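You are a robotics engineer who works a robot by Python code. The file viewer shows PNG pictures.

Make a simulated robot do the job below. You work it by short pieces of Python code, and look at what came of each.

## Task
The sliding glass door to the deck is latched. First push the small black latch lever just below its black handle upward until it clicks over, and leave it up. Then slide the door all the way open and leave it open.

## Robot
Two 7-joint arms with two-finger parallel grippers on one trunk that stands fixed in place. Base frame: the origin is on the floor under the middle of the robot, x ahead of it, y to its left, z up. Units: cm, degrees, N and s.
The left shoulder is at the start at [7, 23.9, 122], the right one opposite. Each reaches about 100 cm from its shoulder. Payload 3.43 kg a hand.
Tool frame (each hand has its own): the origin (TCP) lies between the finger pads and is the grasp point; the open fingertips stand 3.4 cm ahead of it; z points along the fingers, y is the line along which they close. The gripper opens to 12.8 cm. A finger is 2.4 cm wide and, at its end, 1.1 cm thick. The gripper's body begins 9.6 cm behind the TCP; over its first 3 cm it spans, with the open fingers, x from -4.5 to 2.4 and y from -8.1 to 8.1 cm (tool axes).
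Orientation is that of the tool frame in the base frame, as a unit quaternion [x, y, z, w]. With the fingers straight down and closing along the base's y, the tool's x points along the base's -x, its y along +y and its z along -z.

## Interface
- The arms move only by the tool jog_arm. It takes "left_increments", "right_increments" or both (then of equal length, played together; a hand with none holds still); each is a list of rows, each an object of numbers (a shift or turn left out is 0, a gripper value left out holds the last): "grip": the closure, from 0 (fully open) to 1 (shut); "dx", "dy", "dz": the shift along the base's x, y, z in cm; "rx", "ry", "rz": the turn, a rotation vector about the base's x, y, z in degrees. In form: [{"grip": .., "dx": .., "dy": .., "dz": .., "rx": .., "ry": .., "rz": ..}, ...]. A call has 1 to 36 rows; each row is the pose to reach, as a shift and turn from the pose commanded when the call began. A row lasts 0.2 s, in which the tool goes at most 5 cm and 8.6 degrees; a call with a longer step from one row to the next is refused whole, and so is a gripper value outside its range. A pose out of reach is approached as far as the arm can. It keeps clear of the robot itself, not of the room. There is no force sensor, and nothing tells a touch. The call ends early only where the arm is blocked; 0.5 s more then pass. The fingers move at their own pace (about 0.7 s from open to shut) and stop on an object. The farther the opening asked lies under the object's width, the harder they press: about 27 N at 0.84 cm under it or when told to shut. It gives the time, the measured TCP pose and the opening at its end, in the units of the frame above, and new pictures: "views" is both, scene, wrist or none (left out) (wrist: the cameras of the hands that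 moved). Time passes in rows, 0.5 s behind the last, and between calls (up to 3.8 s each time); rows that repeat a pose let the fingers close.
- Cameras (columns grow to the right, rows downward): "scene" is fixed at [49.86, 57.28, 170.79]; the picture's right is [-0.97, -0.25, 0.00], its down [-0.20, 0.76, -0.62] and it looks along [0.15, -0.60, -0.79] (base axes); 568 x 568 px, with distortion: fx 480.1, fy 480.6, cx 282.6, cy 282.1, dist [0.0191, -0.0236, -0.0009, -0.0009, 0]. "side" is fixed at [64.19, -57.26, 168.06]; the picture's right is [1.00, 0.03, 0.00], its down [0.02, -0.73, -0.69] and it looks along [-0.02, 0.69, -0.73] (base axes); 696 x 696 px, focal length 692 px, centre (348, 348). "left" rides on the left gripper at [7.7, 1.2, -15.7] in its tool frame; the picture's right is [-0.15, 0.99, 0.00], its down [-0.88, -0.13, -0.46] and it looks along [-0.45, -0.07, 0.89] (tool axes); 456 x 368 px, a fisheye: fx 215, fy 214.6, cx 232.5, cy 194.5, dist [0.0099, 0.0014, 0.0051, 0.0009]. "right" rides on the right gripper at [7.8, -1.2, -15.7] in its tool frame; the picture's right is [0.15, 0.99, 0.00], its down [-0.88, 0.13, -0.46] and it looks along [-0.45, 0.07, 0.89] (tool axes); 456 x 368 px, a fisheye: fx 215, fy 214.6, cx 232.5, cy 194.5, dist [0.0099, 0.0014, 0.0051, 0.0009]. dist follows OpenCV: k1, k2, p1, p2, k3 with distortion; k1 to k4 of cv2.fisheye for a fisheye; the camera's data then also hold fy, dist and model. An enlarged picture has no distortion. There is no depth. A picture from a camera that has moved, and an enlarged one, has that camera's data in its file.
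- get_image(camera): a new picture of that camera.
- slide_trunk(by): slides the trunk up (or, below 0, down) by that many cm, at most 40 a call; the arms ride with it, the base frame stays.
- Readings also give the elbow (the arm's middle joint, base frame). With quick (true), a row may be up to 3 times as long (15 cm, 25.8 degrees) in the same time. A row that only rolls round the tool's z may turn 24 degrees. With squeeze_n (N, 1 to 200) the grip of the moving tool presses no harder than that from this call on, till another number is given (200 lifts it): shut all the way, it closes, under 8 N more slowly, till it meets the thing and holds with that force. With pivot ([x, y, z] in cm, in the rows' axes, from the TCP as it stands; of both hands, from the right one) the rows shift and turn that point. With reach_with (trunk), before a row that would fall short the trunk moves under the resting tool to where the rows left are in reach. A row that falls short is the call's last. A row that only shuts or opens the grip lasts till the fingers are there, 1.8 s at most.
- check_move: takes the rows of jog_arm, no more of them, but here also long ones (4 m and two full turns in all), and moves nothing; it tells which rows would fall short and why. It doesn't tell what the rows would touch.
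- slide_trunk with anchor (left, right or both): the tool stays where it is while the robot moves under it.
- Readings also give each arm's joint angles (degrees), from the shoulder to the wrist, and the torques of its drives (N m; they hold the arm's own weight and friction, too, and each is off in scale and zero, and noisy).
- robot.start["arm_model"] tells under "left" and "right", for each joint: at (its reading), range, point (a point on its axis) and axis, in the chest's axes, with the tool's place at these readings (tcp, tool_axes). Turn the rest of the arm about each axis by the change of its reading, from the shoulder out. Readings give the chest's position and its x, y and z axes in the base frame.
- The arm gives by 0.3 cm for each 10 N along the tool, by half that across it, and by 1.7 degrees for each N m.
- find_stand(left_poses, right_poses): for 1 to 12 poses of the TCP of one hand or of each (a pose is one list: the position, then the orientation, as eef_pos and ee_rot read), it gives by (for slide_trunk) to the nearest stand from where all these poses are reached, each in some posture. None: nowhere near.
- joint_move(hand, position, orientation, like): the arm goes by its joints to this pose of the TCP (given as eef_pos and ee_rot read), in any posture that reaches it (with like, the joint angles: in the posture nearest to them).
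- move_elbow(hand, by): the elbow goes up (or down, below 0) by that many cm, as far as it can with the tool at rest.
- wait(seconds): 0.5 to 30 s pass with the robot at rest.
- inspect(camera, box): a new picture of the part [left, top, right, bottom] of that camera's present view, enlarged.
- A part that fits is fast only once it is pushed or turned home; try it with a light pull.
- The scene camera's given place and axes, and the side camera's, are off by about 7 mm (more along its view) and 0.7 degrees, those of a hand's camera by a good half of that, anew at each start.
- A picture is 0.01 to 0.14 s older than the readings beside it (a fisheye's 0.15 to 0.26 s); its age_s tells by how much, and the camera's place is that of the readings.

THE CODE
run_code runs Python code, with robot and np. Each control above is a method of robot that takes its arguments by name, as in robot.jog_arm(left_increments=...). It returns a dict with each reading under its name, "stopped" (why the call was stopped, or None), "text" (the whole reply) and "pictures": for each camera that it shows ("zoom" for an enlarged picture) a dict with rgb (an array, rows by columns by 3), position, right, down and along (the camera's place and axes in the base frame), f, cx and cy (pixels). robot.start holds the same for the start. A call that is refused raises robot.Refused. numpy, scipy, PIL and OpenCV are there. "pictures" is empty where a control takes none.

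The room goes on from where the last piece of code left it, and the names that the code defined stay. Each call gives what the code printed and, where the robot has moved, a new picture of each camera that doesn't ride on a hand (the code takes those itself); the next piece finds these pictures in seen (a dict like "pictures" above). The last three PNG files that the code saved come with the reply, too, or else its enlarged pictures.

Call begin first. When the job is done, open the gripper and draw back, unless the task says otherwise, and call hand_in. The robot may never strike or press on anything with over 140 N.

Request:
begin()

```text
The code runs in /workdir/runs/start0.
t: 0.0
left_eef_pos: [44.4, 40.75, 116.36]
left_ee_rot: [-0.002, 1.0, 0.0, 0.001]
left_width: 12.82
left_joint angles: [-15.0, 122.4, 24.3, 120.4, 120.2, -79.8, 38.9]
left_joint torques: [15.26, 11.48, 7.08, -3.41, 0.15, 0.02, -0.25]
left_elbow: [16.3, 59.12, 144.37]
right_eef_pos: [59.99, -5.09, 113.66]
right_ee_rot: [0.0, 1.0, -0.001, -0.002]
right_width: 12.76
right_joint angles: [105.0, 20.8, -87.8, 92.6, -75.7, 96.7, -107.1]
right_joint torques: [25.17, 0.0, 9.58, 0.54, 0.23, -0.13, -0.37]
right_elbow: [46.94, -35.89, 132.71]
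trunk travel left (down, up): [-70.0, 24.0]
chest position: [0.57, 0.22, 121.89]
chest axes: [[1.0, 0.0, -0.0036], [0.0, 1.0, -0.0013], [0.0036, 0.0013, 1.0]]
at 0 s; pictures: scene, side
```

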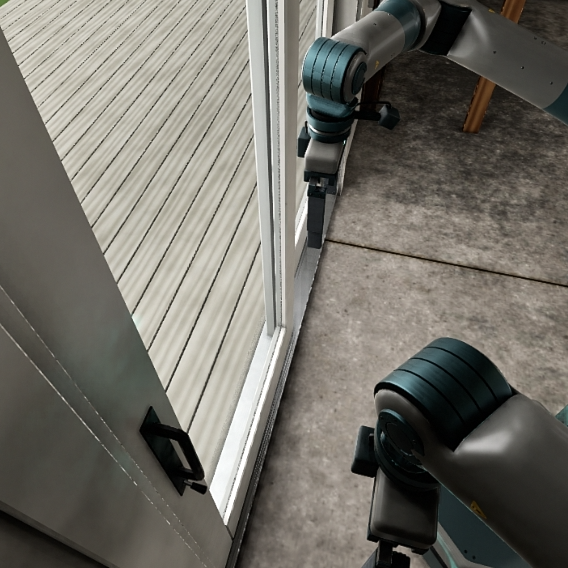

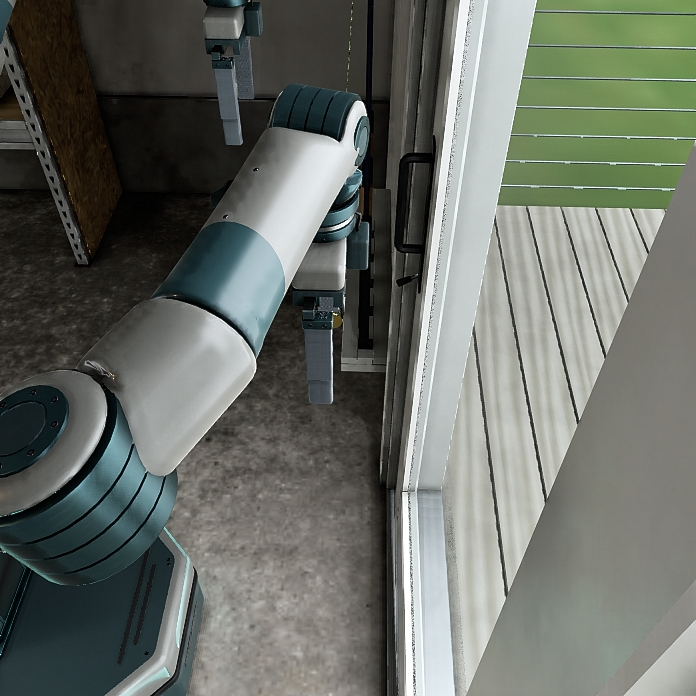

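```python
from PIL import Image
import json
print(robot.start.keys())
print(robot.start['arm_model'])
a=robot.inspect(camera='scene',box=[120,390,240,510])
b=robot.inspect(camera='side',box=[335,130,505,300])
for n,r in (('a',a),('b',b)):
    p=r['pictures']['zoom']; print({k:v for k,v in p.items() if k!='rgb'}, p['rgb'].shape)
    Image.fromarray(p['rgb']).save(n+'.png')
l=robot.get_image(camera='left'); r=robot.get_image(camera='right')
print({k:v for k,v in l['pictures']['left'].items() if k!='rgb'})
Image.fromarray(np.hstack([l['pictures']['left']['rgb'],r['pictures']['right']['rgb']])).save('c.png')
```

```text
dict_keys(['stopped', 'text', 't', 'left_eef_pos', 'left_ee_rot', 'left_width', 'left_joint angles', 'left_joint torques', 'left_elbow', 'right_eef_pos', 'right_ee_rot', 'right_width', 'right_joint angles', 'right_joint torques', 'right_elbow', 'trunk travel left (down, up)', 'chest position', 'chest axes', 'pictures', 'arm_model'])
{'left': {'at': [-15.0, 122.36, 24.32, 120.38, 120.16, -79.81, 38.91], 'range': [[-66.0, 170.0], [-23.0, 147.0], [-147.0, 147.0], [2.0, 144.0], [-164.0, 164.0], [-115.0, 115.0], [-172.0, 172.0]], 'point': [[6.56, 16.17, 0.08], [6.56, 23.79, 0.09], [8.31, 34.63, 6.76], [15.57, 59.22, 22.64], [25.83, 54.59, 22.41], [43.4, 40.47, 18.45], [43.44, 40.48, 12.95]], 'axis': [[0.0, -1.0, -0.0013], [0.9669, 0.0003, -0.2553], [-0.1366, -0.844, -0.5186], [0.2017, 0.4888, -0.8487], [-0.7677, 0.6171, 0.173], [-0.6273, -0.7788, -0.0057], [-0.0067, -0.0019, 1.0]], 'slides': [False, False, False, False, False, False, False], 'tcp': [43.56, 40.51, -5.15], 'tool_axes': [[-1.0, -0.001, -0.0067], [-0.001, 1.0, 0.0019], [0.0067, 0.0019, -1.0]]}, 'right': {'at': [105.02, 20.81, -87.81, 92.64, -75.68, 96.69, -107.06], 'range': [[-66.0, 170.0], [-23.0, 147.0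], [-147.0, 147.0], [2.0, 144.0], [-164.0, 164.0], [-115.0, 115.0], [-172.0, 172.0]], 'point': [[6.56, -16.49, 0.04], [6.56, -24.1, 0.03], [18.15, -28.67, 3.18], [46.28, -36.28, 10.96], [52.4, -27.08, 13.06], [59.05, -5.35, 15.81], [59.09, -5.34, 10.31]], 'axis': [[0.0, -1.0, -0.0013], [0.2626, 0.0013, -0.9649], [0.902, -0.3555, 0.2451], [-0.2755, -0.0369, 0.9606], [0.2905, 0.9493, 0.1198], [-0.956, 0.2933, -0.0055], [0.0063, 0.0016, -1.0]], 'slides': [False, False, False, False, False, False, False], 'tcp': [59.2, -5.31, -7.79], 'tool_axes': [[-1.0, 0.0, -0.0063], [0.0, 1.0, 0.0016], [0.0063, 0.0016, -1.0]]}}
{'position': array([ 49.86,  57.28, 170.79]), 'right': array([-0.9682, -0.2501,  0.    ]), 'down': array([-0.1964,  0.7605, -0.6189]), 'along': array([ 0.1548, -0.5992, -0.7855]), 'f': 2277.3, 'cx': 768.9, 'cy': -510.1, 'age_s': 0.065} (568, 568, 3)
{'position': array([ 64.19, -57.26, 168.06]), 'right': array([0.9994, 0.0343, 0.    ]), 'down': array([ 0.0249, -0.7259, -0.6873]), 'along': array([-0.0236,  0.6869, -0.7264]), 'f': 2833.2, 'cx': 53.2, 'cy': 892.5, 'age_s': 0.105} (696, 696, 3)
{'position': array([ 36.62,  41.91, 132.16]), 'right': array([ 0.1455,  0.9894, -0.0015]), 'down': array([ 0.8806, -0.1287,  0.456 ]), 'along': array([ 0.451 , -0.0676, -0.8899]), 'f': 215.0, 'cx': 232.5, 'cy': 194.5, 'fy': 214.6, 'dist': array([0.0099, 0.0014, 0.0051, 0.0009]), 'model': 'fisheye', 'age_s': 0.23}
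at 0 s; pictures: a.png, b.png, c.png
```

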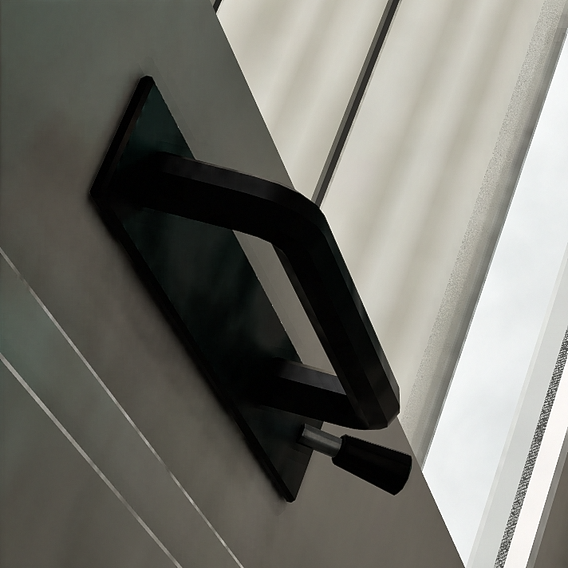

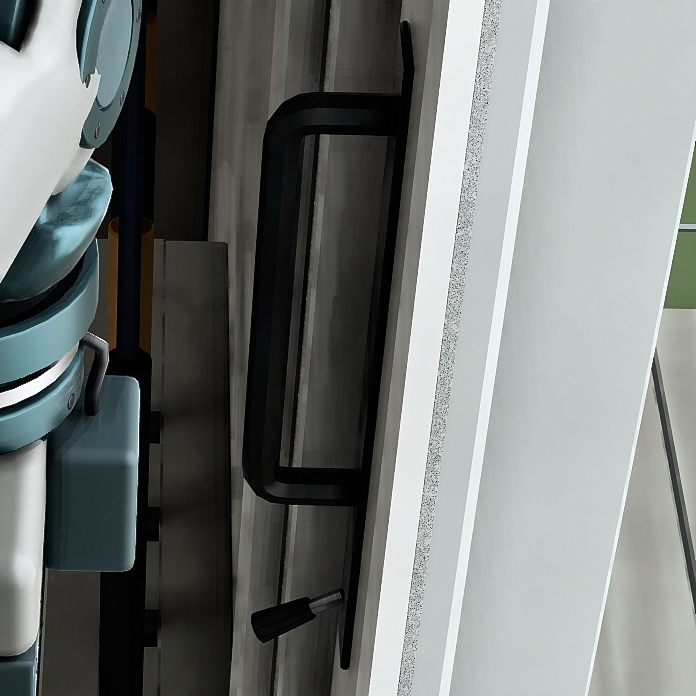

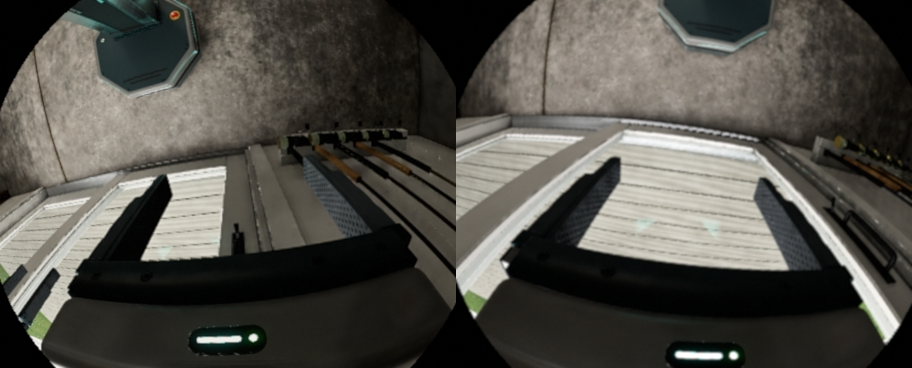

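```python
import cv2
from scipy.spatial.transform import Rotation as R
def ray(p,u,v):
    if p.get('model')=='fisheye':
        K=np.array([[p['f'],0,p['cx']],[0,p.get('fy',p['f']),p['cy']],[0,0,1]])
        x,y=cv2.fisheye.undistortPoints(np.array([[[u,v]]],float),K,np.array(p['dist'],float))[0,0]
    elif 'dist' in p:
        K=np.array([[p['f'],0,p['cx']],[0,p.get('fy',p['f']),p['cy']],[0,0,1]])
        x,y=cv2.undistortPoints(np.array([[[u,v]]],float),K,np.array(p['dist'],float))[0,0]
    else:
        x=(u-p['cx'])/p['f']; y=(v-p['cy'])/p['f']
    d=x*np.array(p['right'])+y*np.array(p['down'])+np.array(p['along'])
    return np.array(p['position'],float), d/np.linalg.norm(d)
def tri(*rays):
    A=np.zeros((3,3));b=np.zeros(3)
    for o,d in rays:
        M=np.eye(3)-np.outer(d,d);A+=M;b+=M@o
    x=np.linalg.solve(A,b)
    return x.round(2),[round(float(np.linalg.norm(np.cross(x-o,d))),2) for o,d in rays]
def proj(p,X):
    X=np.array(X,float)-p['position']
    c=np.array([X@p['right'],X@p['down'],X@p['along']])
    K=np.array([[p['f'],0,p['cx']],[0,p.get('fy',p['f']),p['cy']],[0,0,1]])
    if p.get('model')=='fisheye':
        return cv2.fisheye.projectPoints(c.reshape(1,1,3),np.zeros(3),np.zeros(3),K,np.array(p['dist'],float))[0].ravel()
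    d=np.array(p['dist'],float) if 'dist' in p else np.zeros(5)
    return cv2.projectPoints(c.reshape(1,1,3),np.zeros(3),np.zeros(3),K,d)[0].ravel()
def plane(r,ax,val):
    o,d=r; return (o+d*(val-o[ax])/d[ax]).round(2)
pa=a['pictures']['zoom'];pb=b['pictures']['zoom']
for n,u,v in [('tip',(403,476),(257,628)),('knobbase',(339,450),(310,607)),('root',(303,434),(343,597)),('top bend',(298,222),(285,115)),('bot bend',(378,405),(264,485)),('top root',(150,180),(400,114)),('bot root',(262,380),(360,486)),('plate top near(-y)',(148,76),(411,55)),('plate top far',(92,195),(403,20)),('plate bottom far',(291,500),(345,655))]:
    print(n,tri(ray(pa,*u),ray(pb,*v)))
sc=robot.start['pictures']['scene'];sd=robot.start['pictures']['side']
print({k:v for k,v in sc.items() if k!='rgb'})
for uv in [(233,566),(250,505),(275,400),(300,325),(318,265),(340,190)]:
    print(uv,plane(ray(sc,*uv),2,0))
for uv in [(390,490),(398,690),(410,490)]:
    print(uv,plane(ray(sd,*uv),2,0))
Image.fromarray(sc['rgb']).resize((1136,1136),Image.LANCZOS).save('a.png')
Image.fromarray(l['pictures']['left']['rgb']).resize((1368,1104),Image.LANCZOS).save('b.png')
Image.fromarray(r['pictures']['right']['rgb']).resize((1368,1104),Image.LANCZOS).save('c.png')
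```

```text
tip (array([69.22, 38.44, 84.13]), [0.81, 0.81])
knobbase (array([71.49, 38.45, 85.4 ]), [0.82, 0.82])
root (array([72.84, 38.39, 86.04]), [0.88, 0.88])
top bend (array([ 68.86,  38.53, 109.82]), [0.9, 0.9])
bot bend (array([69.07, 38.3 , 92.29]), [0.82, 0.82])
top root (array([ 73.23,  38.47, 109.94]), [0.9, 0.9])
bot root (array([73.17, 38.47, 92.17]), [0.82, 0.82])
plate top near(-y) (array([ 73.24,  36.87, 113.33]), [0.92, 0.92])
plate top far (array([ 73.29,  40.14, 112.94]), [0.77, 0.77])
plate bottom far (array([73.44, 39.69, 81.52]), [0.75, 0.75])
{'position': array([ 49.86,  57.28, 170.79]), 'right': array([-0.9682, -0.2501,  0.    ]), 'down': array([-0.1964,  0.7605, -0.6189]), 'along': array([ 0.1548, -0.5992, -0.7855]), 'f': 480.1, 'cx': 282.6, 'cy': 282.1, 'fy': 480.6, 'dist': array([ 0.0191, -0.0236, -0.0009, -0.0009,  0.    ]), 'model': 'radial', 'age_s': 0.065}
(233, 566) [70.42 38.67  0.  ]
(250, 505) [70.46 20.59  0.  ]
(275, 400) [ 72.07 -17.21  -0.  ]
(300, 325) [ 70.61 -52.49   0.  ]
(318, 265) [ 70.08 -86.94  -0.  ]
(340, 190) [  69.5  -141.06    0.  ]
(390, 490) [72.36 47.37  0.  ]
(398, 690) [73.79 -5.14  0.  ]
(410, 490) [77.96 47.56  0.  ]
at 0 s; pictures: a.png, b.png, c.png
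```

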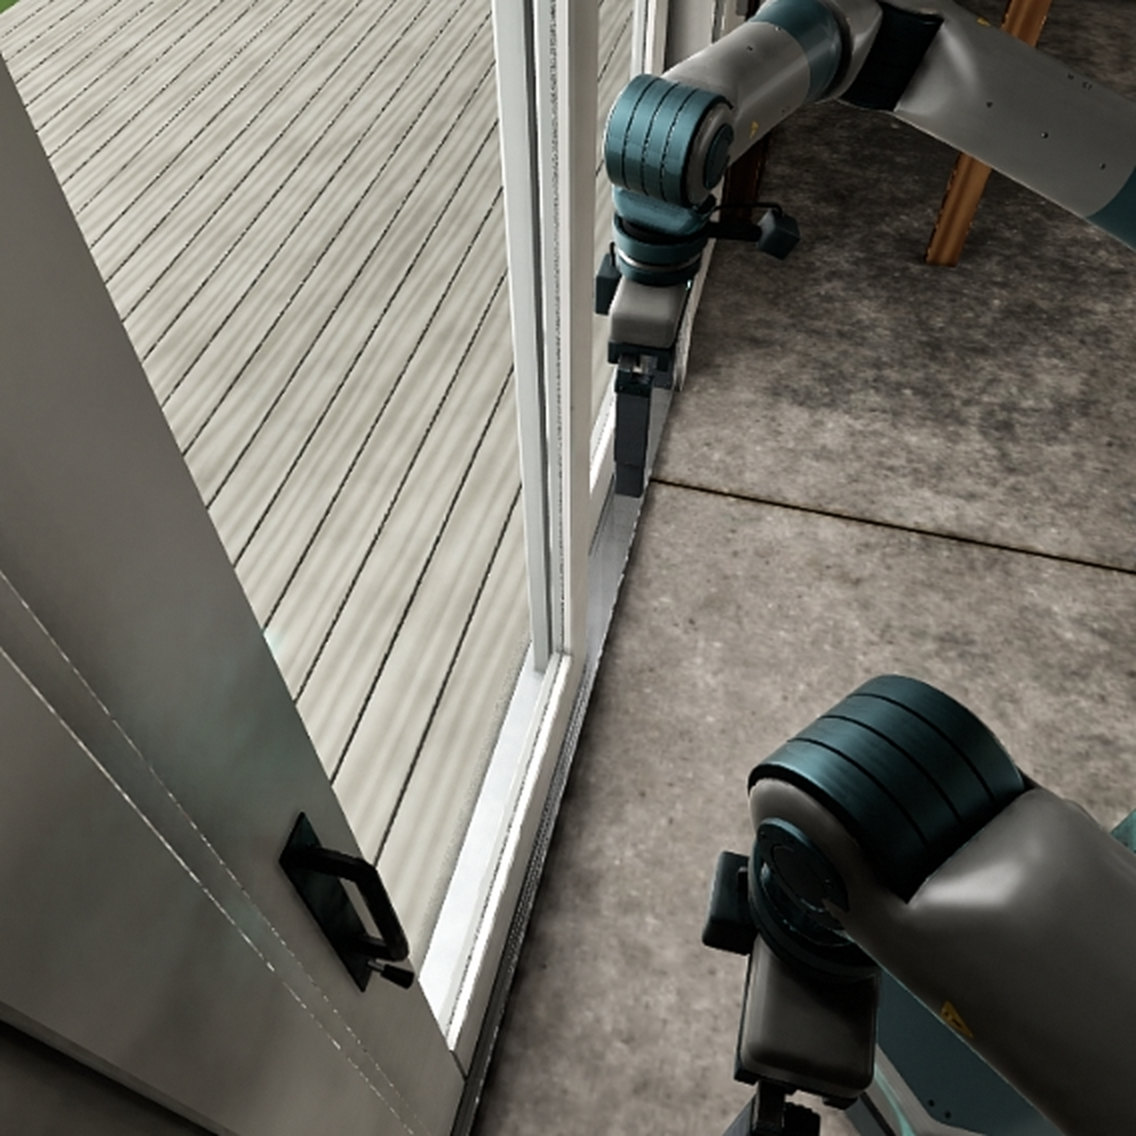

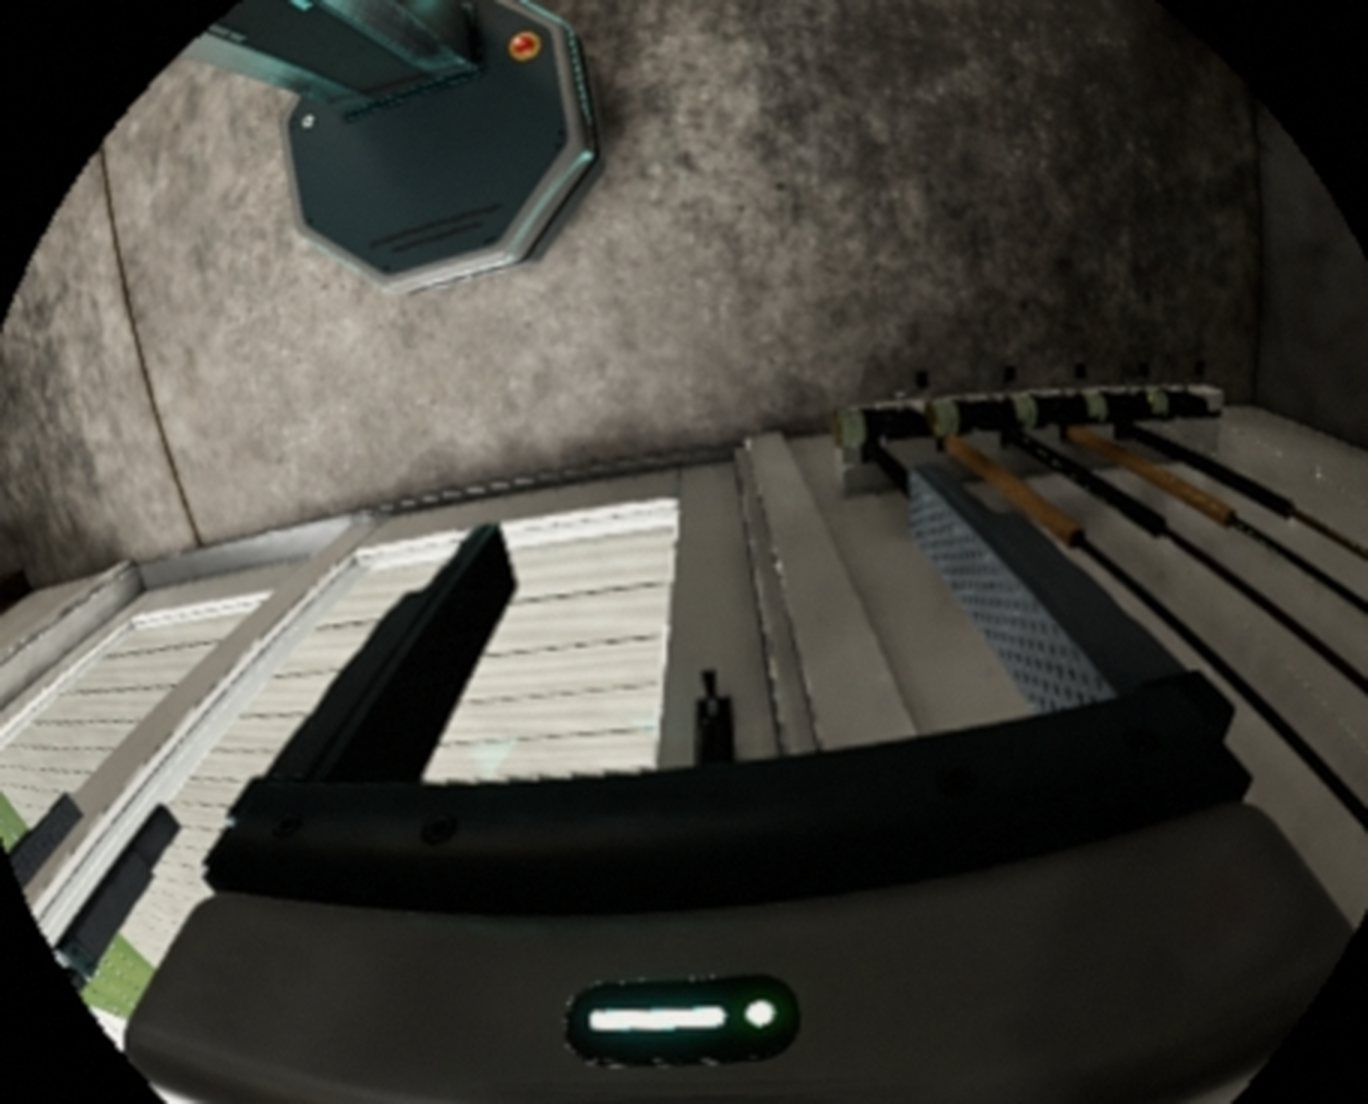

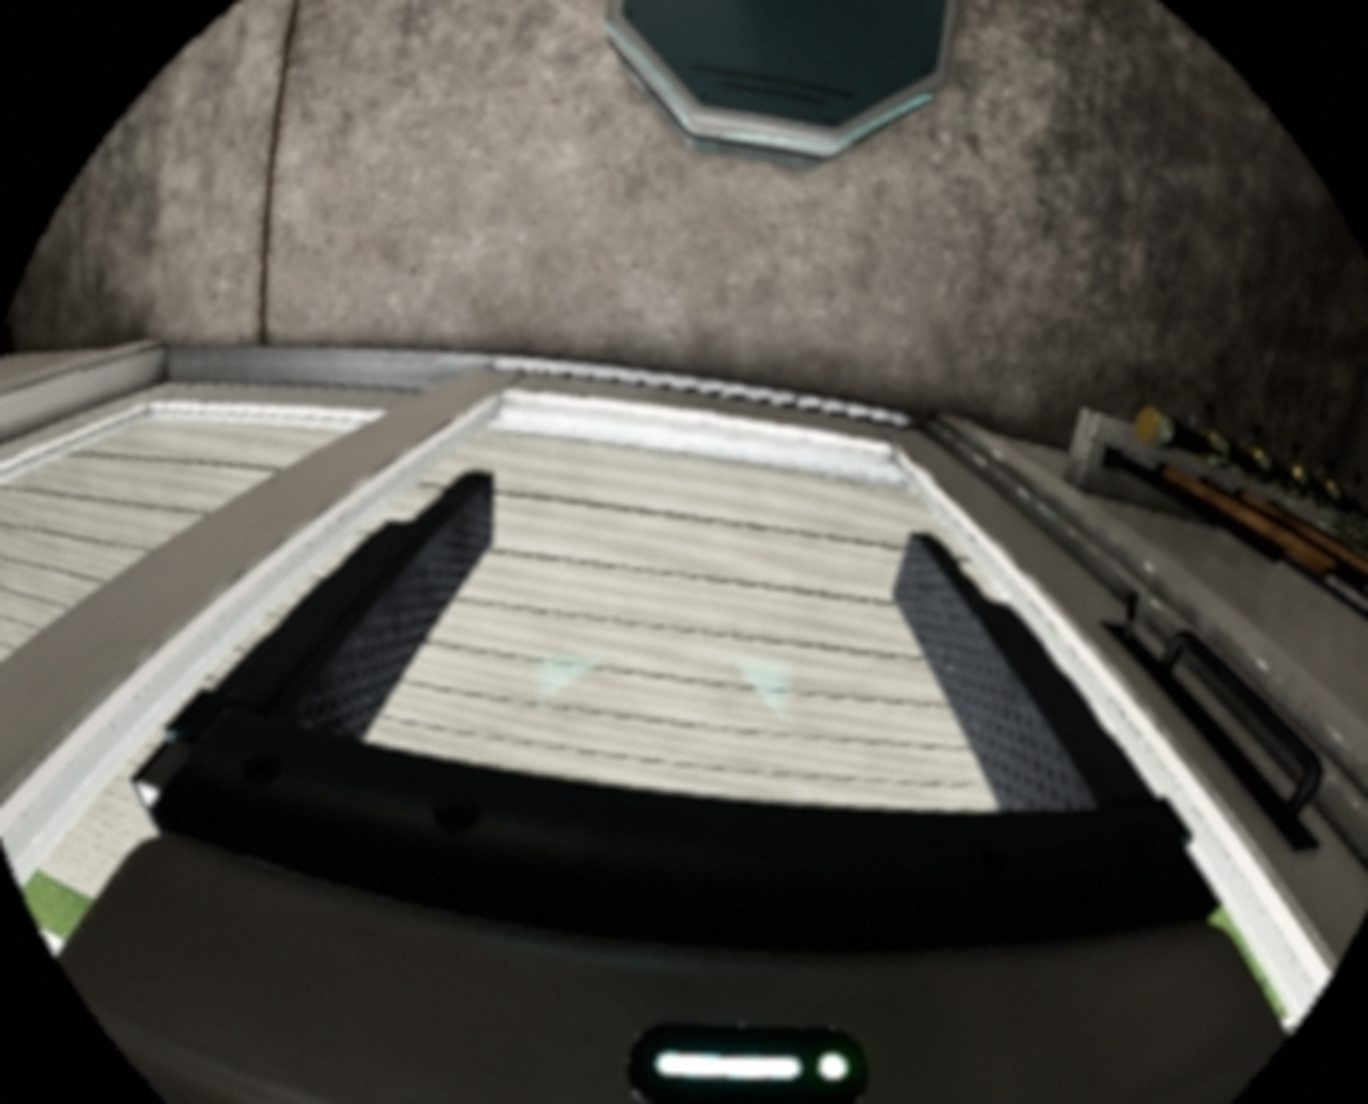

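```python
def Q(yaw=0,pitch=0,up=False):
    # tool z along +x, yawed about base z, pitched down by pitch
    M=np.array([[0,0,1],[0,-1,0],[1,0,0]]) if up else np.array([[0,0,1],[0,1,0],[-1,0,0]])
    return (R.from_euler('z',yaw,degrees=True)*R.from_euler('y',pitch,degrees=True)*R.from_matrix(M))
for up in (False,True):
    for yaw in (0,-20,-35):
        ps=[[69,y,101]+list(Q(yaw,0,up).as_quat()) for y in (38.5,20,0,-20,-35,-48)]
        print(up,yaw,robot.find_stand(left_poses=ps)['text'])
    print(up,'lever',robot.find_stand(left_poses=[[x,38.5,z]+list(Q(0,0,up).as_quat()) for x,z in ((55,81),(67,81),(67,88))])['text'])
    for yaw in (0,20,35):
        ps=[[69,y,101]+list(Q(yaw,0,up).as_quat()) for y in (38.5,20,0,-20,-35,-48)]
        print('R',up,yaw,robot.find_stand(right_poses=ps)['text'])
print(robot.check_move(right_increments=[{'dx':-15},{'dx':-25,'dy':-40}])['text'])
print(robot.check_move(left_increments=[{'dx':5,'dz':-15,'ry':-90}])['text'])
```

```text
False 0 by: None
False -20 by: None
False -35 by: None
False lever by: 0.0
R False 0 by: None
R False 20 by: None
R False 35 by: -10.0
True 0 by: None
True -20 by: None
True -35 by: None
True lever by: 0.0
R True 0 by: None
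R True 20 by: None
R True 35 by: -10.0
every row is in reach
left hand would fall short: row 1 (row 1: joint 4 at its end (1 is at the shoulder); short by 9.3 cm and 53.0 degrees; another posture of the arm reaches the last pose; with reach_with the robot looks for a place from which the rows are in reach)
at 0 s; pictures: scene, side
```

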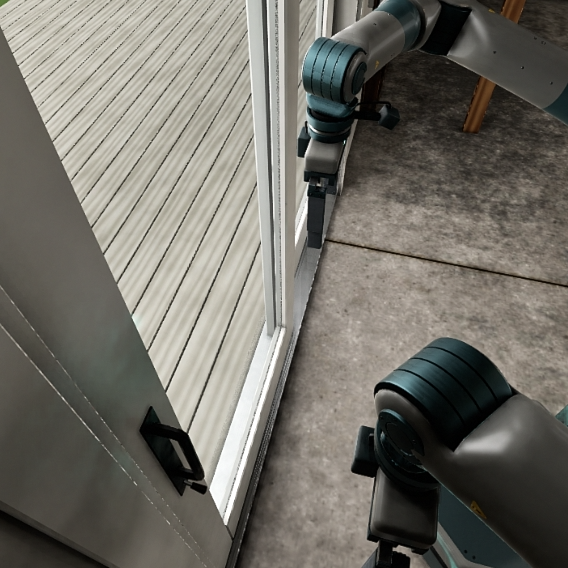

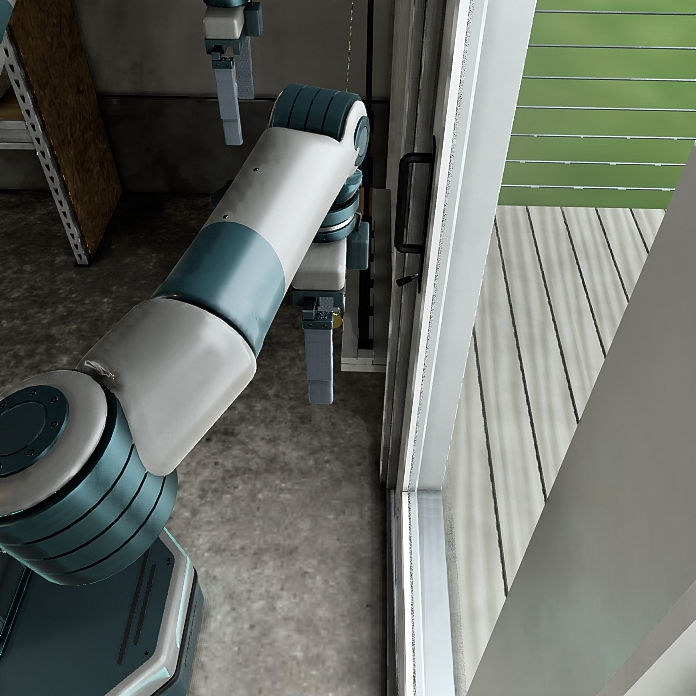

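```python
pr=r['pictures']['right'];pl=l['pictures']['left']
for n,uv in [('trail',(492,365)),('far jamb',(163,350)),('lead',(915,425)),('glass bl',(505,393)),('glass br',(893,447))]:
    print(n,plane(ray(pr,uv[0]/3,uv[1]/3),0,73.5), plane(ray(pr,uv[0]/3,uv[1]/3),2,2))
for n,uv in [('trail',(368,517)),('far jamb',(137,566)),('lead',(735,455))]:
    print(n,plane(ray(pl,uv[0]/3,uv[1]/3),0,73.5), plane(ray(pl,uv[0]/3,uv[1]/3),2,2))
for yaw in (0,-15,-30,-40):
    out=[]
    for y in (-10,-20,-30,-35,-40,-45):
        ps=[[69,yy,101]+list(Q(yaw).as_quat()) for yy in (y,)]
        out.append((y,robot.find_stand(left_poses=ps)['by']))
    print(yaw,out)
for yaw in (0,15,30):
    out=[]
    for y in (38.5,30,20,10,-45):
        ps=[[69,yy,101]+list(Q(yaw).as_quat()) for yy in (y,)]
        out.append((y,robot.find_stand(right_poses=ps)['by']))
    print('R',yaw,out)
```

```text
trail [ 73.5  -44.2    4.66] [ 73.95 -45.02   2.  ]
far jamb [  73.5  -140.88   -3.69] [  72.6  -135.12    2.  ]
lead [73.5  42.12  2.88] [73.65 42.46  2.  ]
glass bl [ 73.5  -33.91  30.42] [ 79.54 -41.87   2.  ]
glass br [73.5  29.26 29.22] [79.22 38.86  2.  ]
trail [ 73.5  -41.26   3.44] [ 73.91 -42.19   2.  ]
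far jamb [  73.5  -137.03   -1.35] [  72.57 -132.54    2.  ]
lead [73.5  44.11  3.38] [73.9  44.14  2.  ]
0 [(-10, 0.0), (-20, 0.0), (-30, -20.0), (-35, None), (-40, None), (-45, None)]
-15 [(-10, 0.0), (-20, 0.0), (-30, -20.0), (-35, -20.0), (-40, None), (-45, None)]
-30 [(-10, 0.0), (-20, 0.0), (-30, -10.0), (-35, -20.0), (-40, -20.0), (-45, None)]
-40 [(-10, 0.0), (-20, 0.0), (-30, -10.0), (-35, -20.0), (-40, -20.0), (-45, None)]
R 0 [(38.5, None), (30, None), (20, 0.0), (10, 0.0), (-45, 0.0)]
R 15 [(38.5, None), (30, -20.0), (20, 0.0), (10, 0.0), (-45, 0.0)]
R 30 [(38.5, -20.0), (30, -10.0), (20, 0.0), (10, 0.0), (-45, 0.0)]
at 0 s; pictures: scene, side
```

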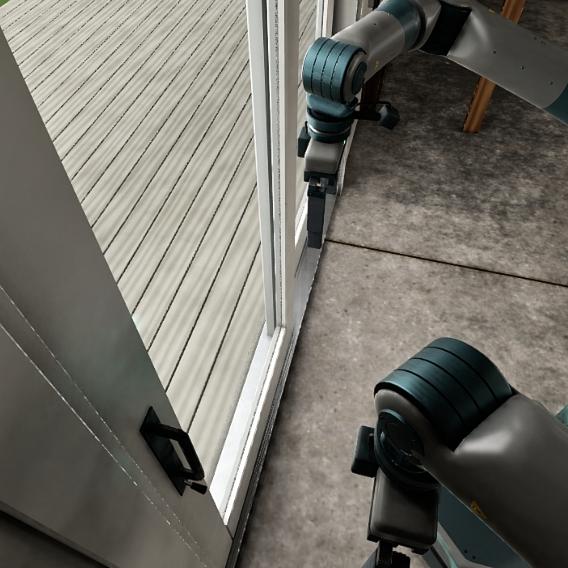

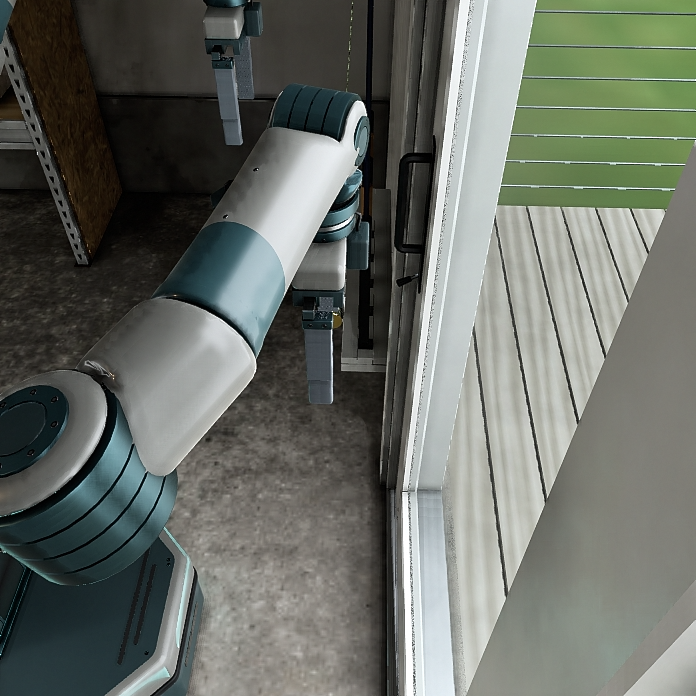

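```python
S={'last':robot.start}
def show(res,hands=('left','right')):
    S['last']=res
    print('t',res['t'],'stopped',res['stopped'],'chest z',res['chest position'][2])
    for h in hands:
        if h+'_eef_pos' in res:
            print(' ',h,res[h+'_eef_pos'],res[h+'_ee_rot'],'w',res[h+'_width'],'q',res[h+'_joint angles'],'tau',res[h+'_joint torques'],'elb',res[h+'_elbow'])
def rows_to(hand,pos=None,rot=None,grip=None,step=3.0,astep=6.0,hold=0):
    st=S['last']
    p0=np.array(st[hand+'_eef_pos']);r0=R.from_quat(st[hand+'_ee_rot'])
    d=np.zeros(3) if pos is None else np.array(pos,float)-p0
    rv=np.zeros(3) if rot is None else (rot*r0.inv()).as_rotvec(degrees=True)
    n=max(1,int(np.ceil(max(np.linalg.norm(d)/step,np.linalg.norm(rv)/astep))))
    rows=[]
    for i in list(range(1,n+1))+[n]*hold:
        f=i/n
        row=dict(zip(('dx','dy','dz','rx','ry','rz'),[float(x) for x in np.r_[d*f,rv*f]]))
        if grip is not None: row['grip']=grip
        rows.append(row)
    return rows
def go(hand,pos=None,rot=None,grip=None,step=3.0,astep=6.0,hold=0,**kw):
    res=robot.jog_arm(**{hand+'_increments':rows_to(hand,pos,rot,grip,step,astep,hold)},**kw)
    show(res,(hand,)); return res
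def chk(hand,pos=None,rot=None,**kw):
    print(robot.check_move(**{hand+'_increments':rows_to(hand,pos,rot,**kw)})['text'])
go('right',[48,-10,113.7])
go('right',[38,-42,113.7])
for up in (False,True):
    chk('left',[57,38.5,95],Q(0,0,up))
chk('left',[57,38.5,95],Q(0,30))
chk('left',[50,38.5,95])
```

```text
t 2.2 stopped None chest z 121.83
  right [47.83, -10.22, 113.99] [0.0, 1.0, -0.001, -0.002] w 12.76 q [107.7, 31.5, -85.2, 118.2, -70.1, 95.1, -91.8] tau [21.77, -0.91, 8.8, 0.16, 0.31, -0.05, -0.35] elb [43.04, -43.29, 133.52]
t 6.1 stopped None chest z 121.99
  right [37.96, -42.01, 113.45] [0.0, 1.0, -0.001, -0.002] w 12.76 q [107.4, 80.4, -80.3, 130.8, -69.6, 108.1, -126.1] tau [9.0, -4.2, 7.71, 0.02, 0.14, -0.15, -0.38] elb [16.81, -65.57, 125.53]
left hand would fall short: row 9, 10, 11, 12, 13, 14, 15, 16 (row 9: joint 4 at its end (1 is at the shoulder); short by 1.4 cm and 5.0 degrees; another posture of the arm reaches the last pose; with reach_with the robot looks for a place from which the rows are in reach)
every row is in reach
every row is in reach
every row is in reach
at 6 s; pictures: scene, side
```

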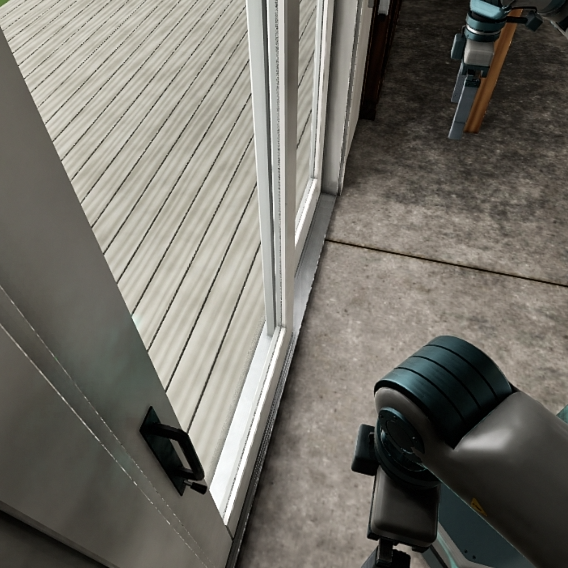

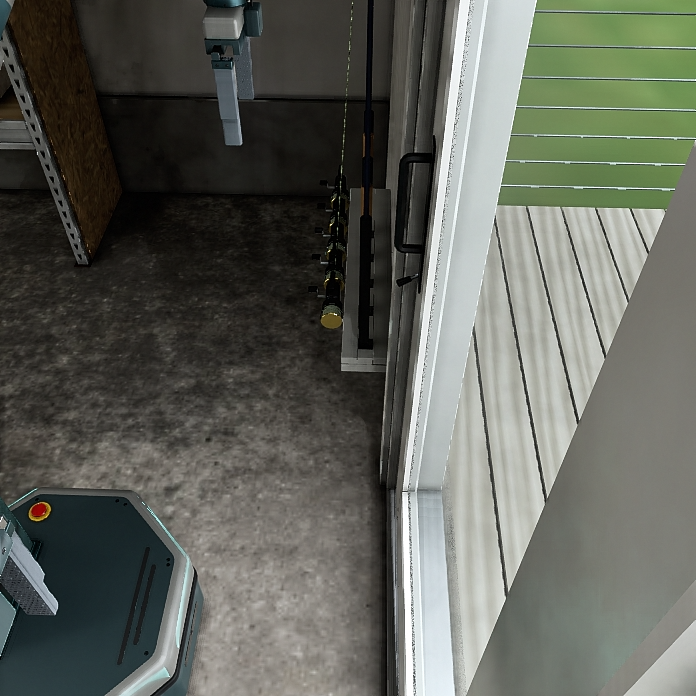

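```python
print(plane(ray(sd,341,371),2,0))
chk('left',[54,38.5,92],Q(0,0,True))
print(rows_to('left',[54,38.5,92],Q(0,0,True))[-1])
```

```text
[56.81 91.33  0.  ]
every row is in reach
{'dx': 9.61, 'dy': -2.1700000000000017, 'dz': -24.349999999999994, 'rx': -127.16450208109936, 'ry': -0.2543290041621987, 'rz': 127.16450208109936}
at 6 s; pictures: scene, side
```

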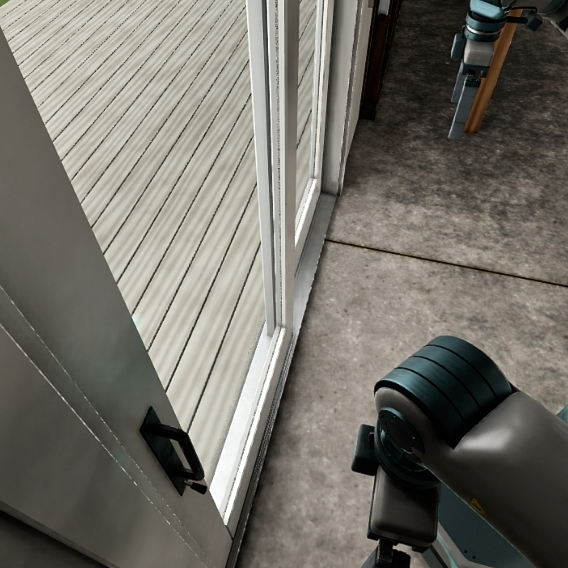

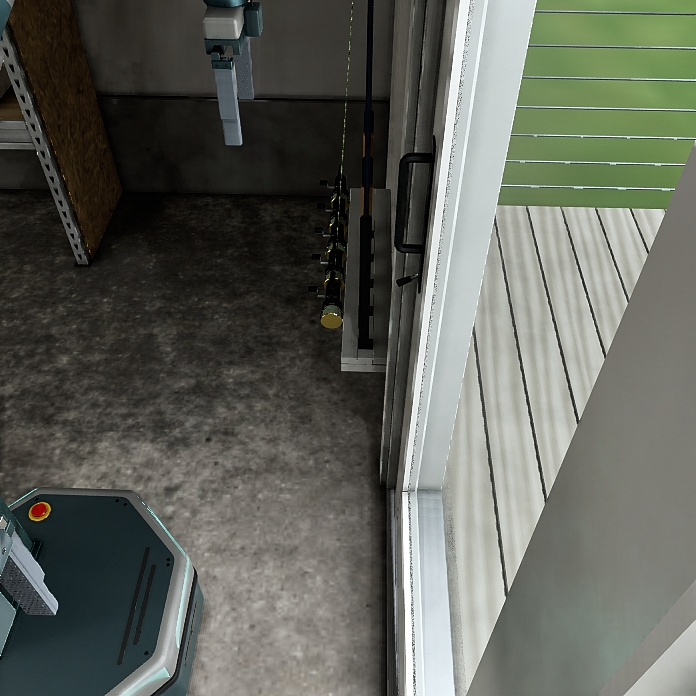

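```python
go('left',[54,38.5,92],Q(0,0,True))
L1=robot.get_image(camera='left')['pictures']['left']
Image.fromarray(L1['rgb']).resize((1368,1104),Image.LANCZOS).save('a.png')
print(proj(L1,[69.2,38.4,84.1])*3,proj(L1,[69,38.4,92.3])*3)
```

```text
t 13.5 stopped None chest z 122.12
  left [53.79, 38.42, 92.14] [0.708, 0.0, 0.706, -0.001] w 12.82 q [-12.6, 3.5, 24.2, 127.7, 45.7, -32.7, 148.1] tau [5.16, 4.03, 2.4, 8.43, 0.56, 1.23, -0.13] elb [0.45, 27.75, 79.77]
[720.06260802 581.1308533 ] [697.25859265 434.91814196]
at 14 s; pictures: scene, side, a.png
```

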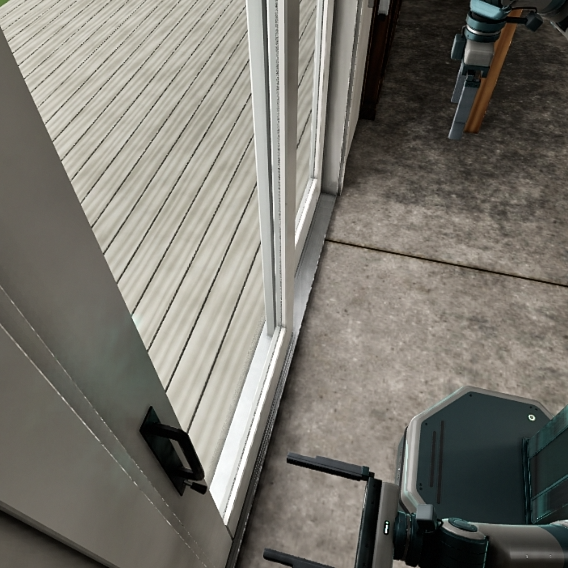

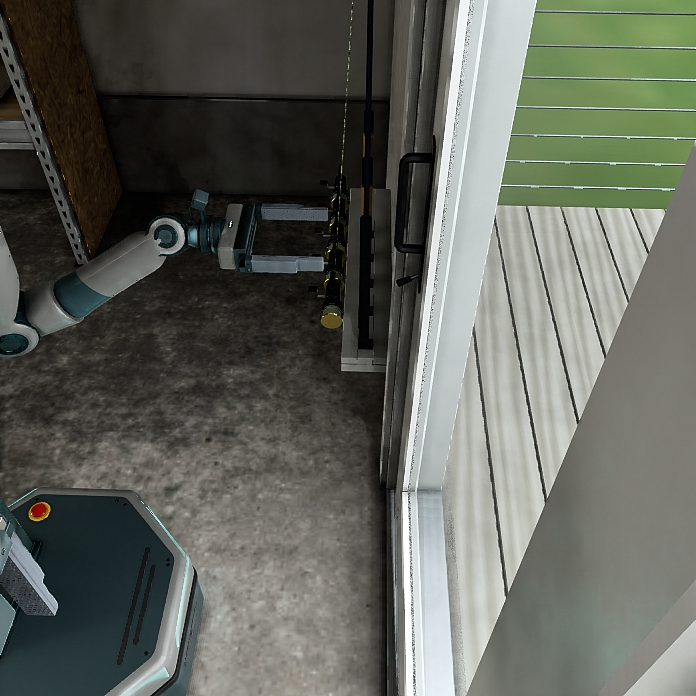

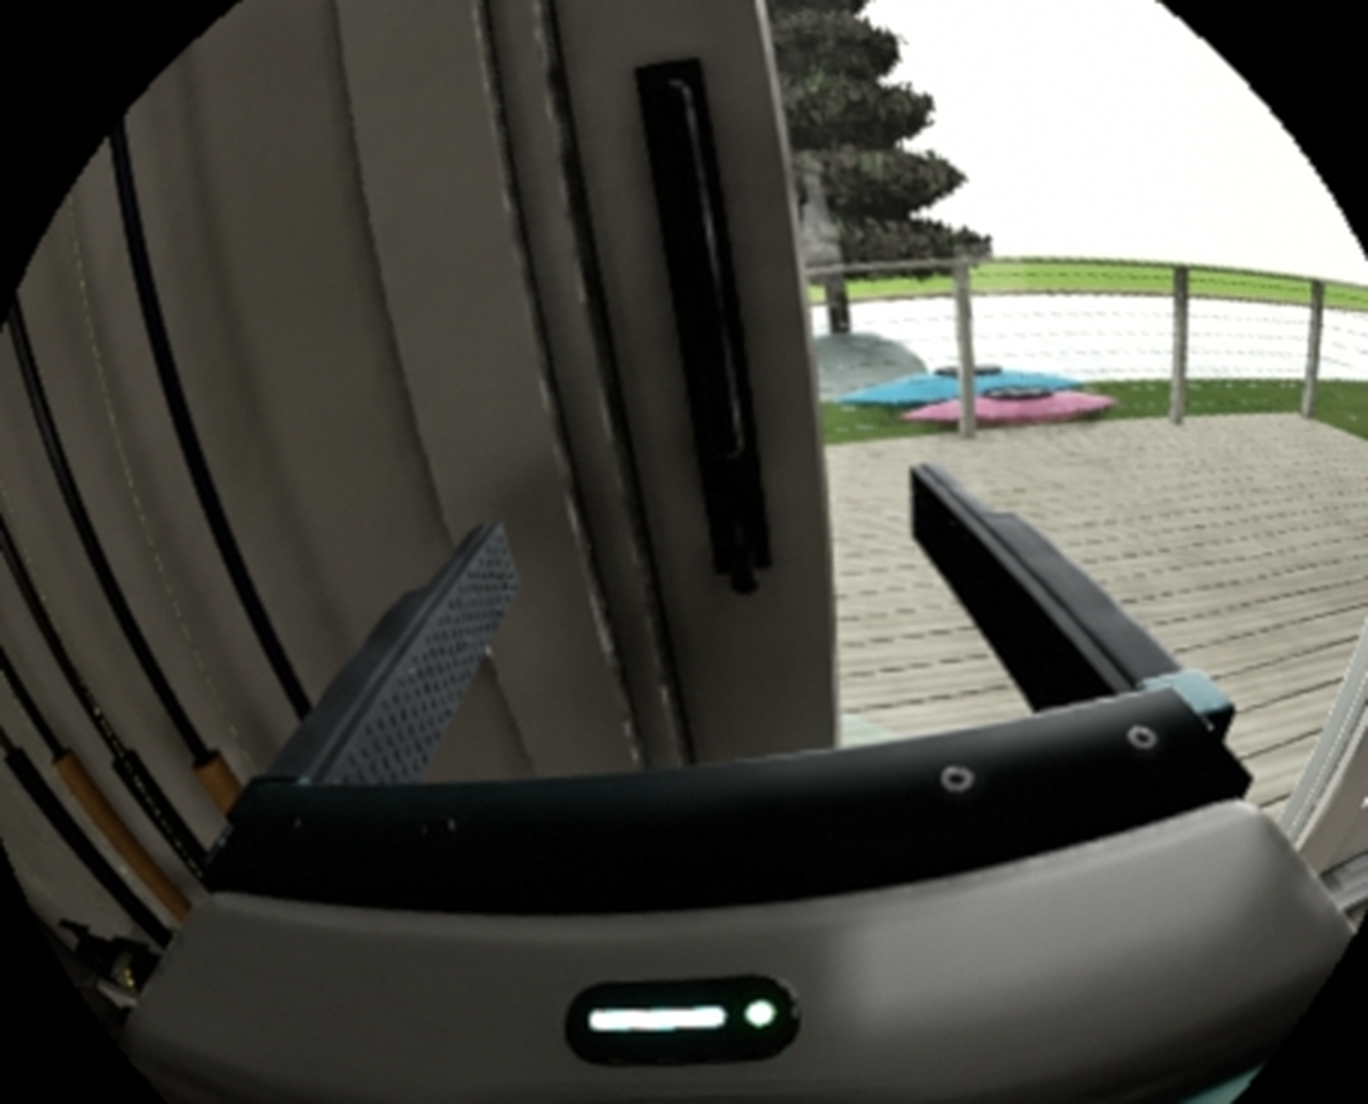

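```python
print(plane(ray(L1,744/3,582/3),0,69.2))
go('left',[61.5,37.4,81],Q(0,0,True),grip=1,hold=2)
L2=robot.get_image(camera='left')['pictures']['left']
def tip(hand='left'):
    st=S['last'];return np.array(st[hand+'_eef_pos'])+R.from_quat(st[hand+'_ee_rot']).apply([0,0,3.4])
def zs(cam,box,name):
    p=robot.inspect(camera=cam,box=box)['pictures']['zoom']; Image.fromarray(p['rgb']).save(name); return p
za=zs('scene',[165,440,265,540],'a.png'); zb=zs('side',[335,225,445,335],'b.png'); zc=zs('left',[180,110,300,230],'c.png')
T=tip();print(T)
for dy in (-1.1,1.1):
    for dz in (1.2,-1.2):
        print(dy,dz,[proj(z,T+[0,dy,dz]).round() for z in (za,zb,zc)])
```

```text
[69.2  37.13 83.85]
t 15.2 stopped None chest z 122.14
  left [61.61, 37.5, 80.97] [0.707, -0.001, 0.707, -0.002] w 0.0 q [-8.1, 11.8, 9.3, 103.4, 55.1, -9.2, 138.0] tau [9.93, 4.71, 2.99, 8.81, 0.18, 1.08, -0.09] elb [4.3, 33.34, 80.07]
[65.0099966  37.50480903 80.9700102 ]
-1.1 1.2 [array([362., 269.]), array([222., 469.]), array([234., 218.])]
-1.1 -1.2 [array([368., 290.]), array([220., 530.]), array([245., 298.])]
1.1 1.2 [array([339., 342.]), array([223., 419.]), array([153., 229.])]
1.1 -1.2 [array([346., 363.]), array([221., 479.]), array([168., 309.])]
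at 15 s; pictures: scene, side, a.png, b.png, c.png
```

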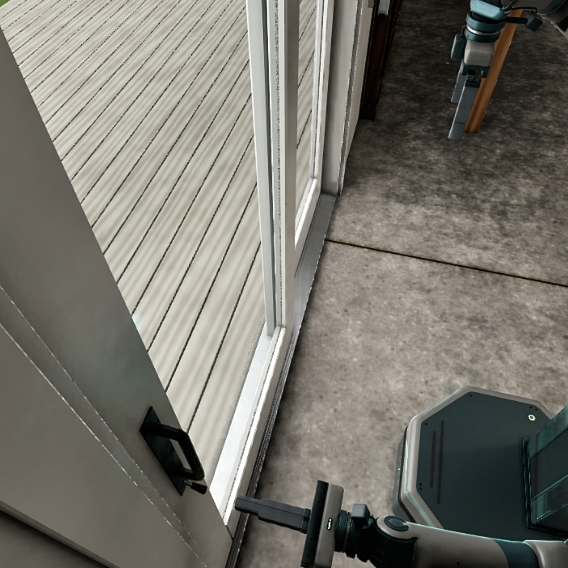

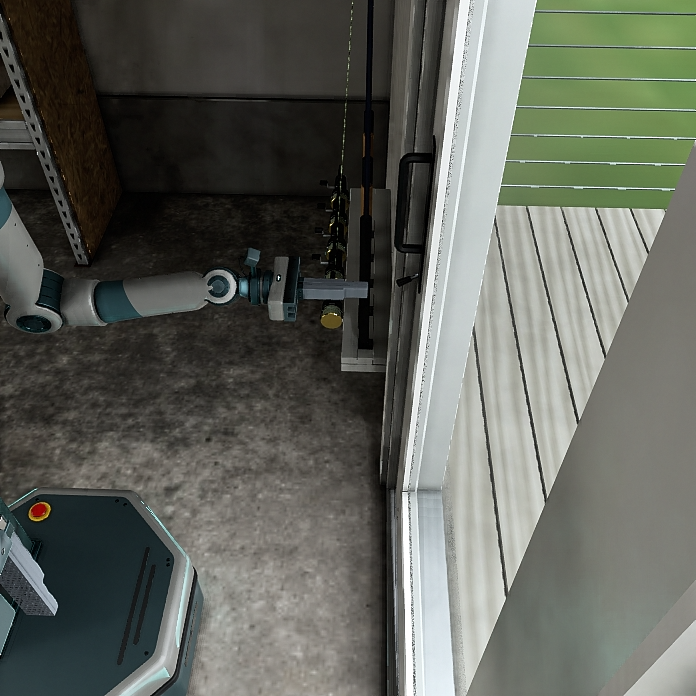

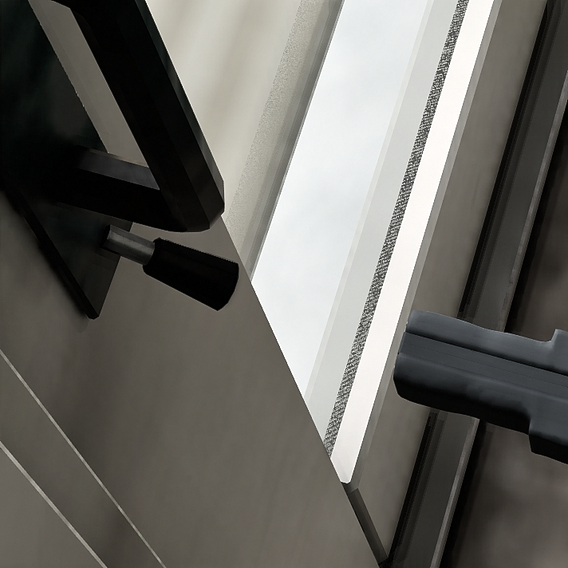

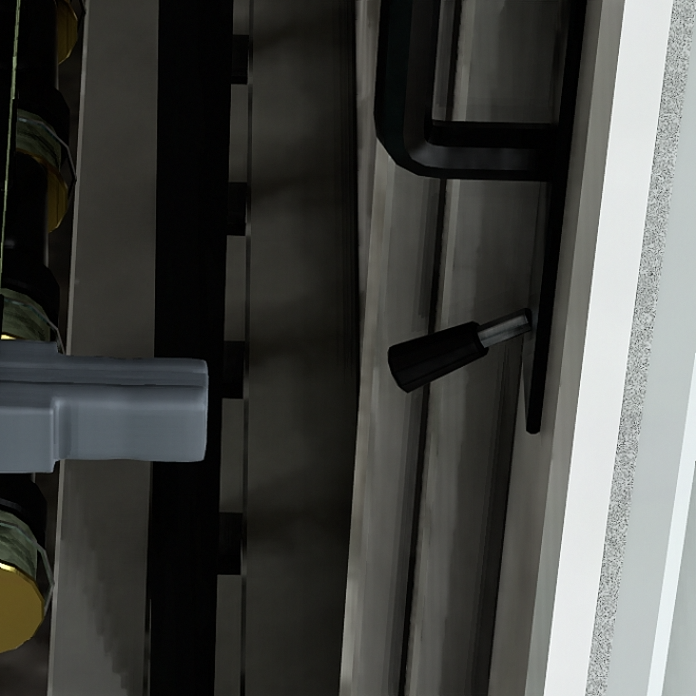

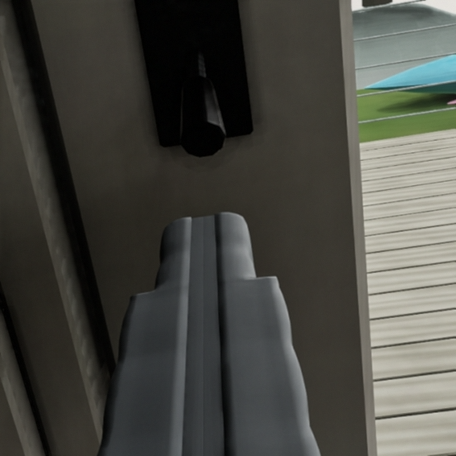

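```python
Tt=T+[0,0,1.2]
offs=[np.array(o)-proj(z,Tt) for z,o in ((za,(404,348)),(zb,(208,379)),(zc,(203,214)))]
print(offs)
def tri3(*uv):
    return tri(*[ray(z,*(np.array(u)-o)) for z,u,o in zip((za,zb,zc),uv,offs) if u is not None])
print('tip',tri3((228,286),(398,370),(204,138)))
print('root',tri3((108,238),(530,320),(200,57)))
print('bend',tri3((197,203),(405,150),None))
print('plate bot left',tri3((93,317),(533,418),(161,146)))
```

```text
[array([53.85657871, 42.74546047]), array([-14.10792231, -64.81499466]), array([ 9.69008888, -9.38401536])]
tip (array([70.6 , 37.35, 82.85]), [0.13, 0.11, 0.06])
root (array([74.22, 37.32, 84.87]), [0.08, 0.07, 0.05])
bend (array([70.33, 37.25, 91.08]), [0.1, 0.1])
plate bot left (array([74.82, 38.75, 81.03]), [0.12, 0.95, 0.88])
at 15 s; pictures: none, as the robot has not moved
```

```python
QU=Q(0,0,True)
go('left',[62,37.35,79.8],QU)
go('left',[68.5,37.35,79.8],QU,step=1.5)
def look():
    za=robot.inspect(camera='scene',box=[165,440,265,540])['pictures']['zoom']
    zb=robot.inspect(camera='side',box=[345,225,455,335])['pictures']['zoom']
    zc=robot.inspect(camera='left',box=[180,110,300,230])['pictures']['zoom']
    ims=[np.array(Image.fromarray(z['rgb']).resize((600,600))) for z in (za,zb,zc)]
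    im=(255*(np.hstack(ims)/255.)**0.7).astype(np.uint8)
    Image.fromarray(im).save('a.png'); return za,zb,zc
_=look()
```

```text
t 15.8 stopped None chest z 122.14
  left [62.06, 37.5, 79.71] [0.706, 0.002, 0.708, 0.0] w 0.0 q [-7.8, 13.5, 6.8, 101.0, 56.9, -5.8, 137.8] tau [10.07, 5.61, 3.34, 8.72, 0.24, 1.14, -0.25] elb [4.74, 34.43, 80.49]
t 17.6 stopped None chest z 121.89
  left [68.48, 37.22, 79.97] [0.707, -0.002, 0.708, 0.003] w 0.0 q [1.1, 14.4, 3.9, 92.2, 58.0, -5.4, 136.6] tau [14.34, 4.78, 3.65, 8.46, 0.1, 1.04, -0.18] elb [10.9, 34.9, 80.65]
at 18 s; pictures: scene, side, a.png
```

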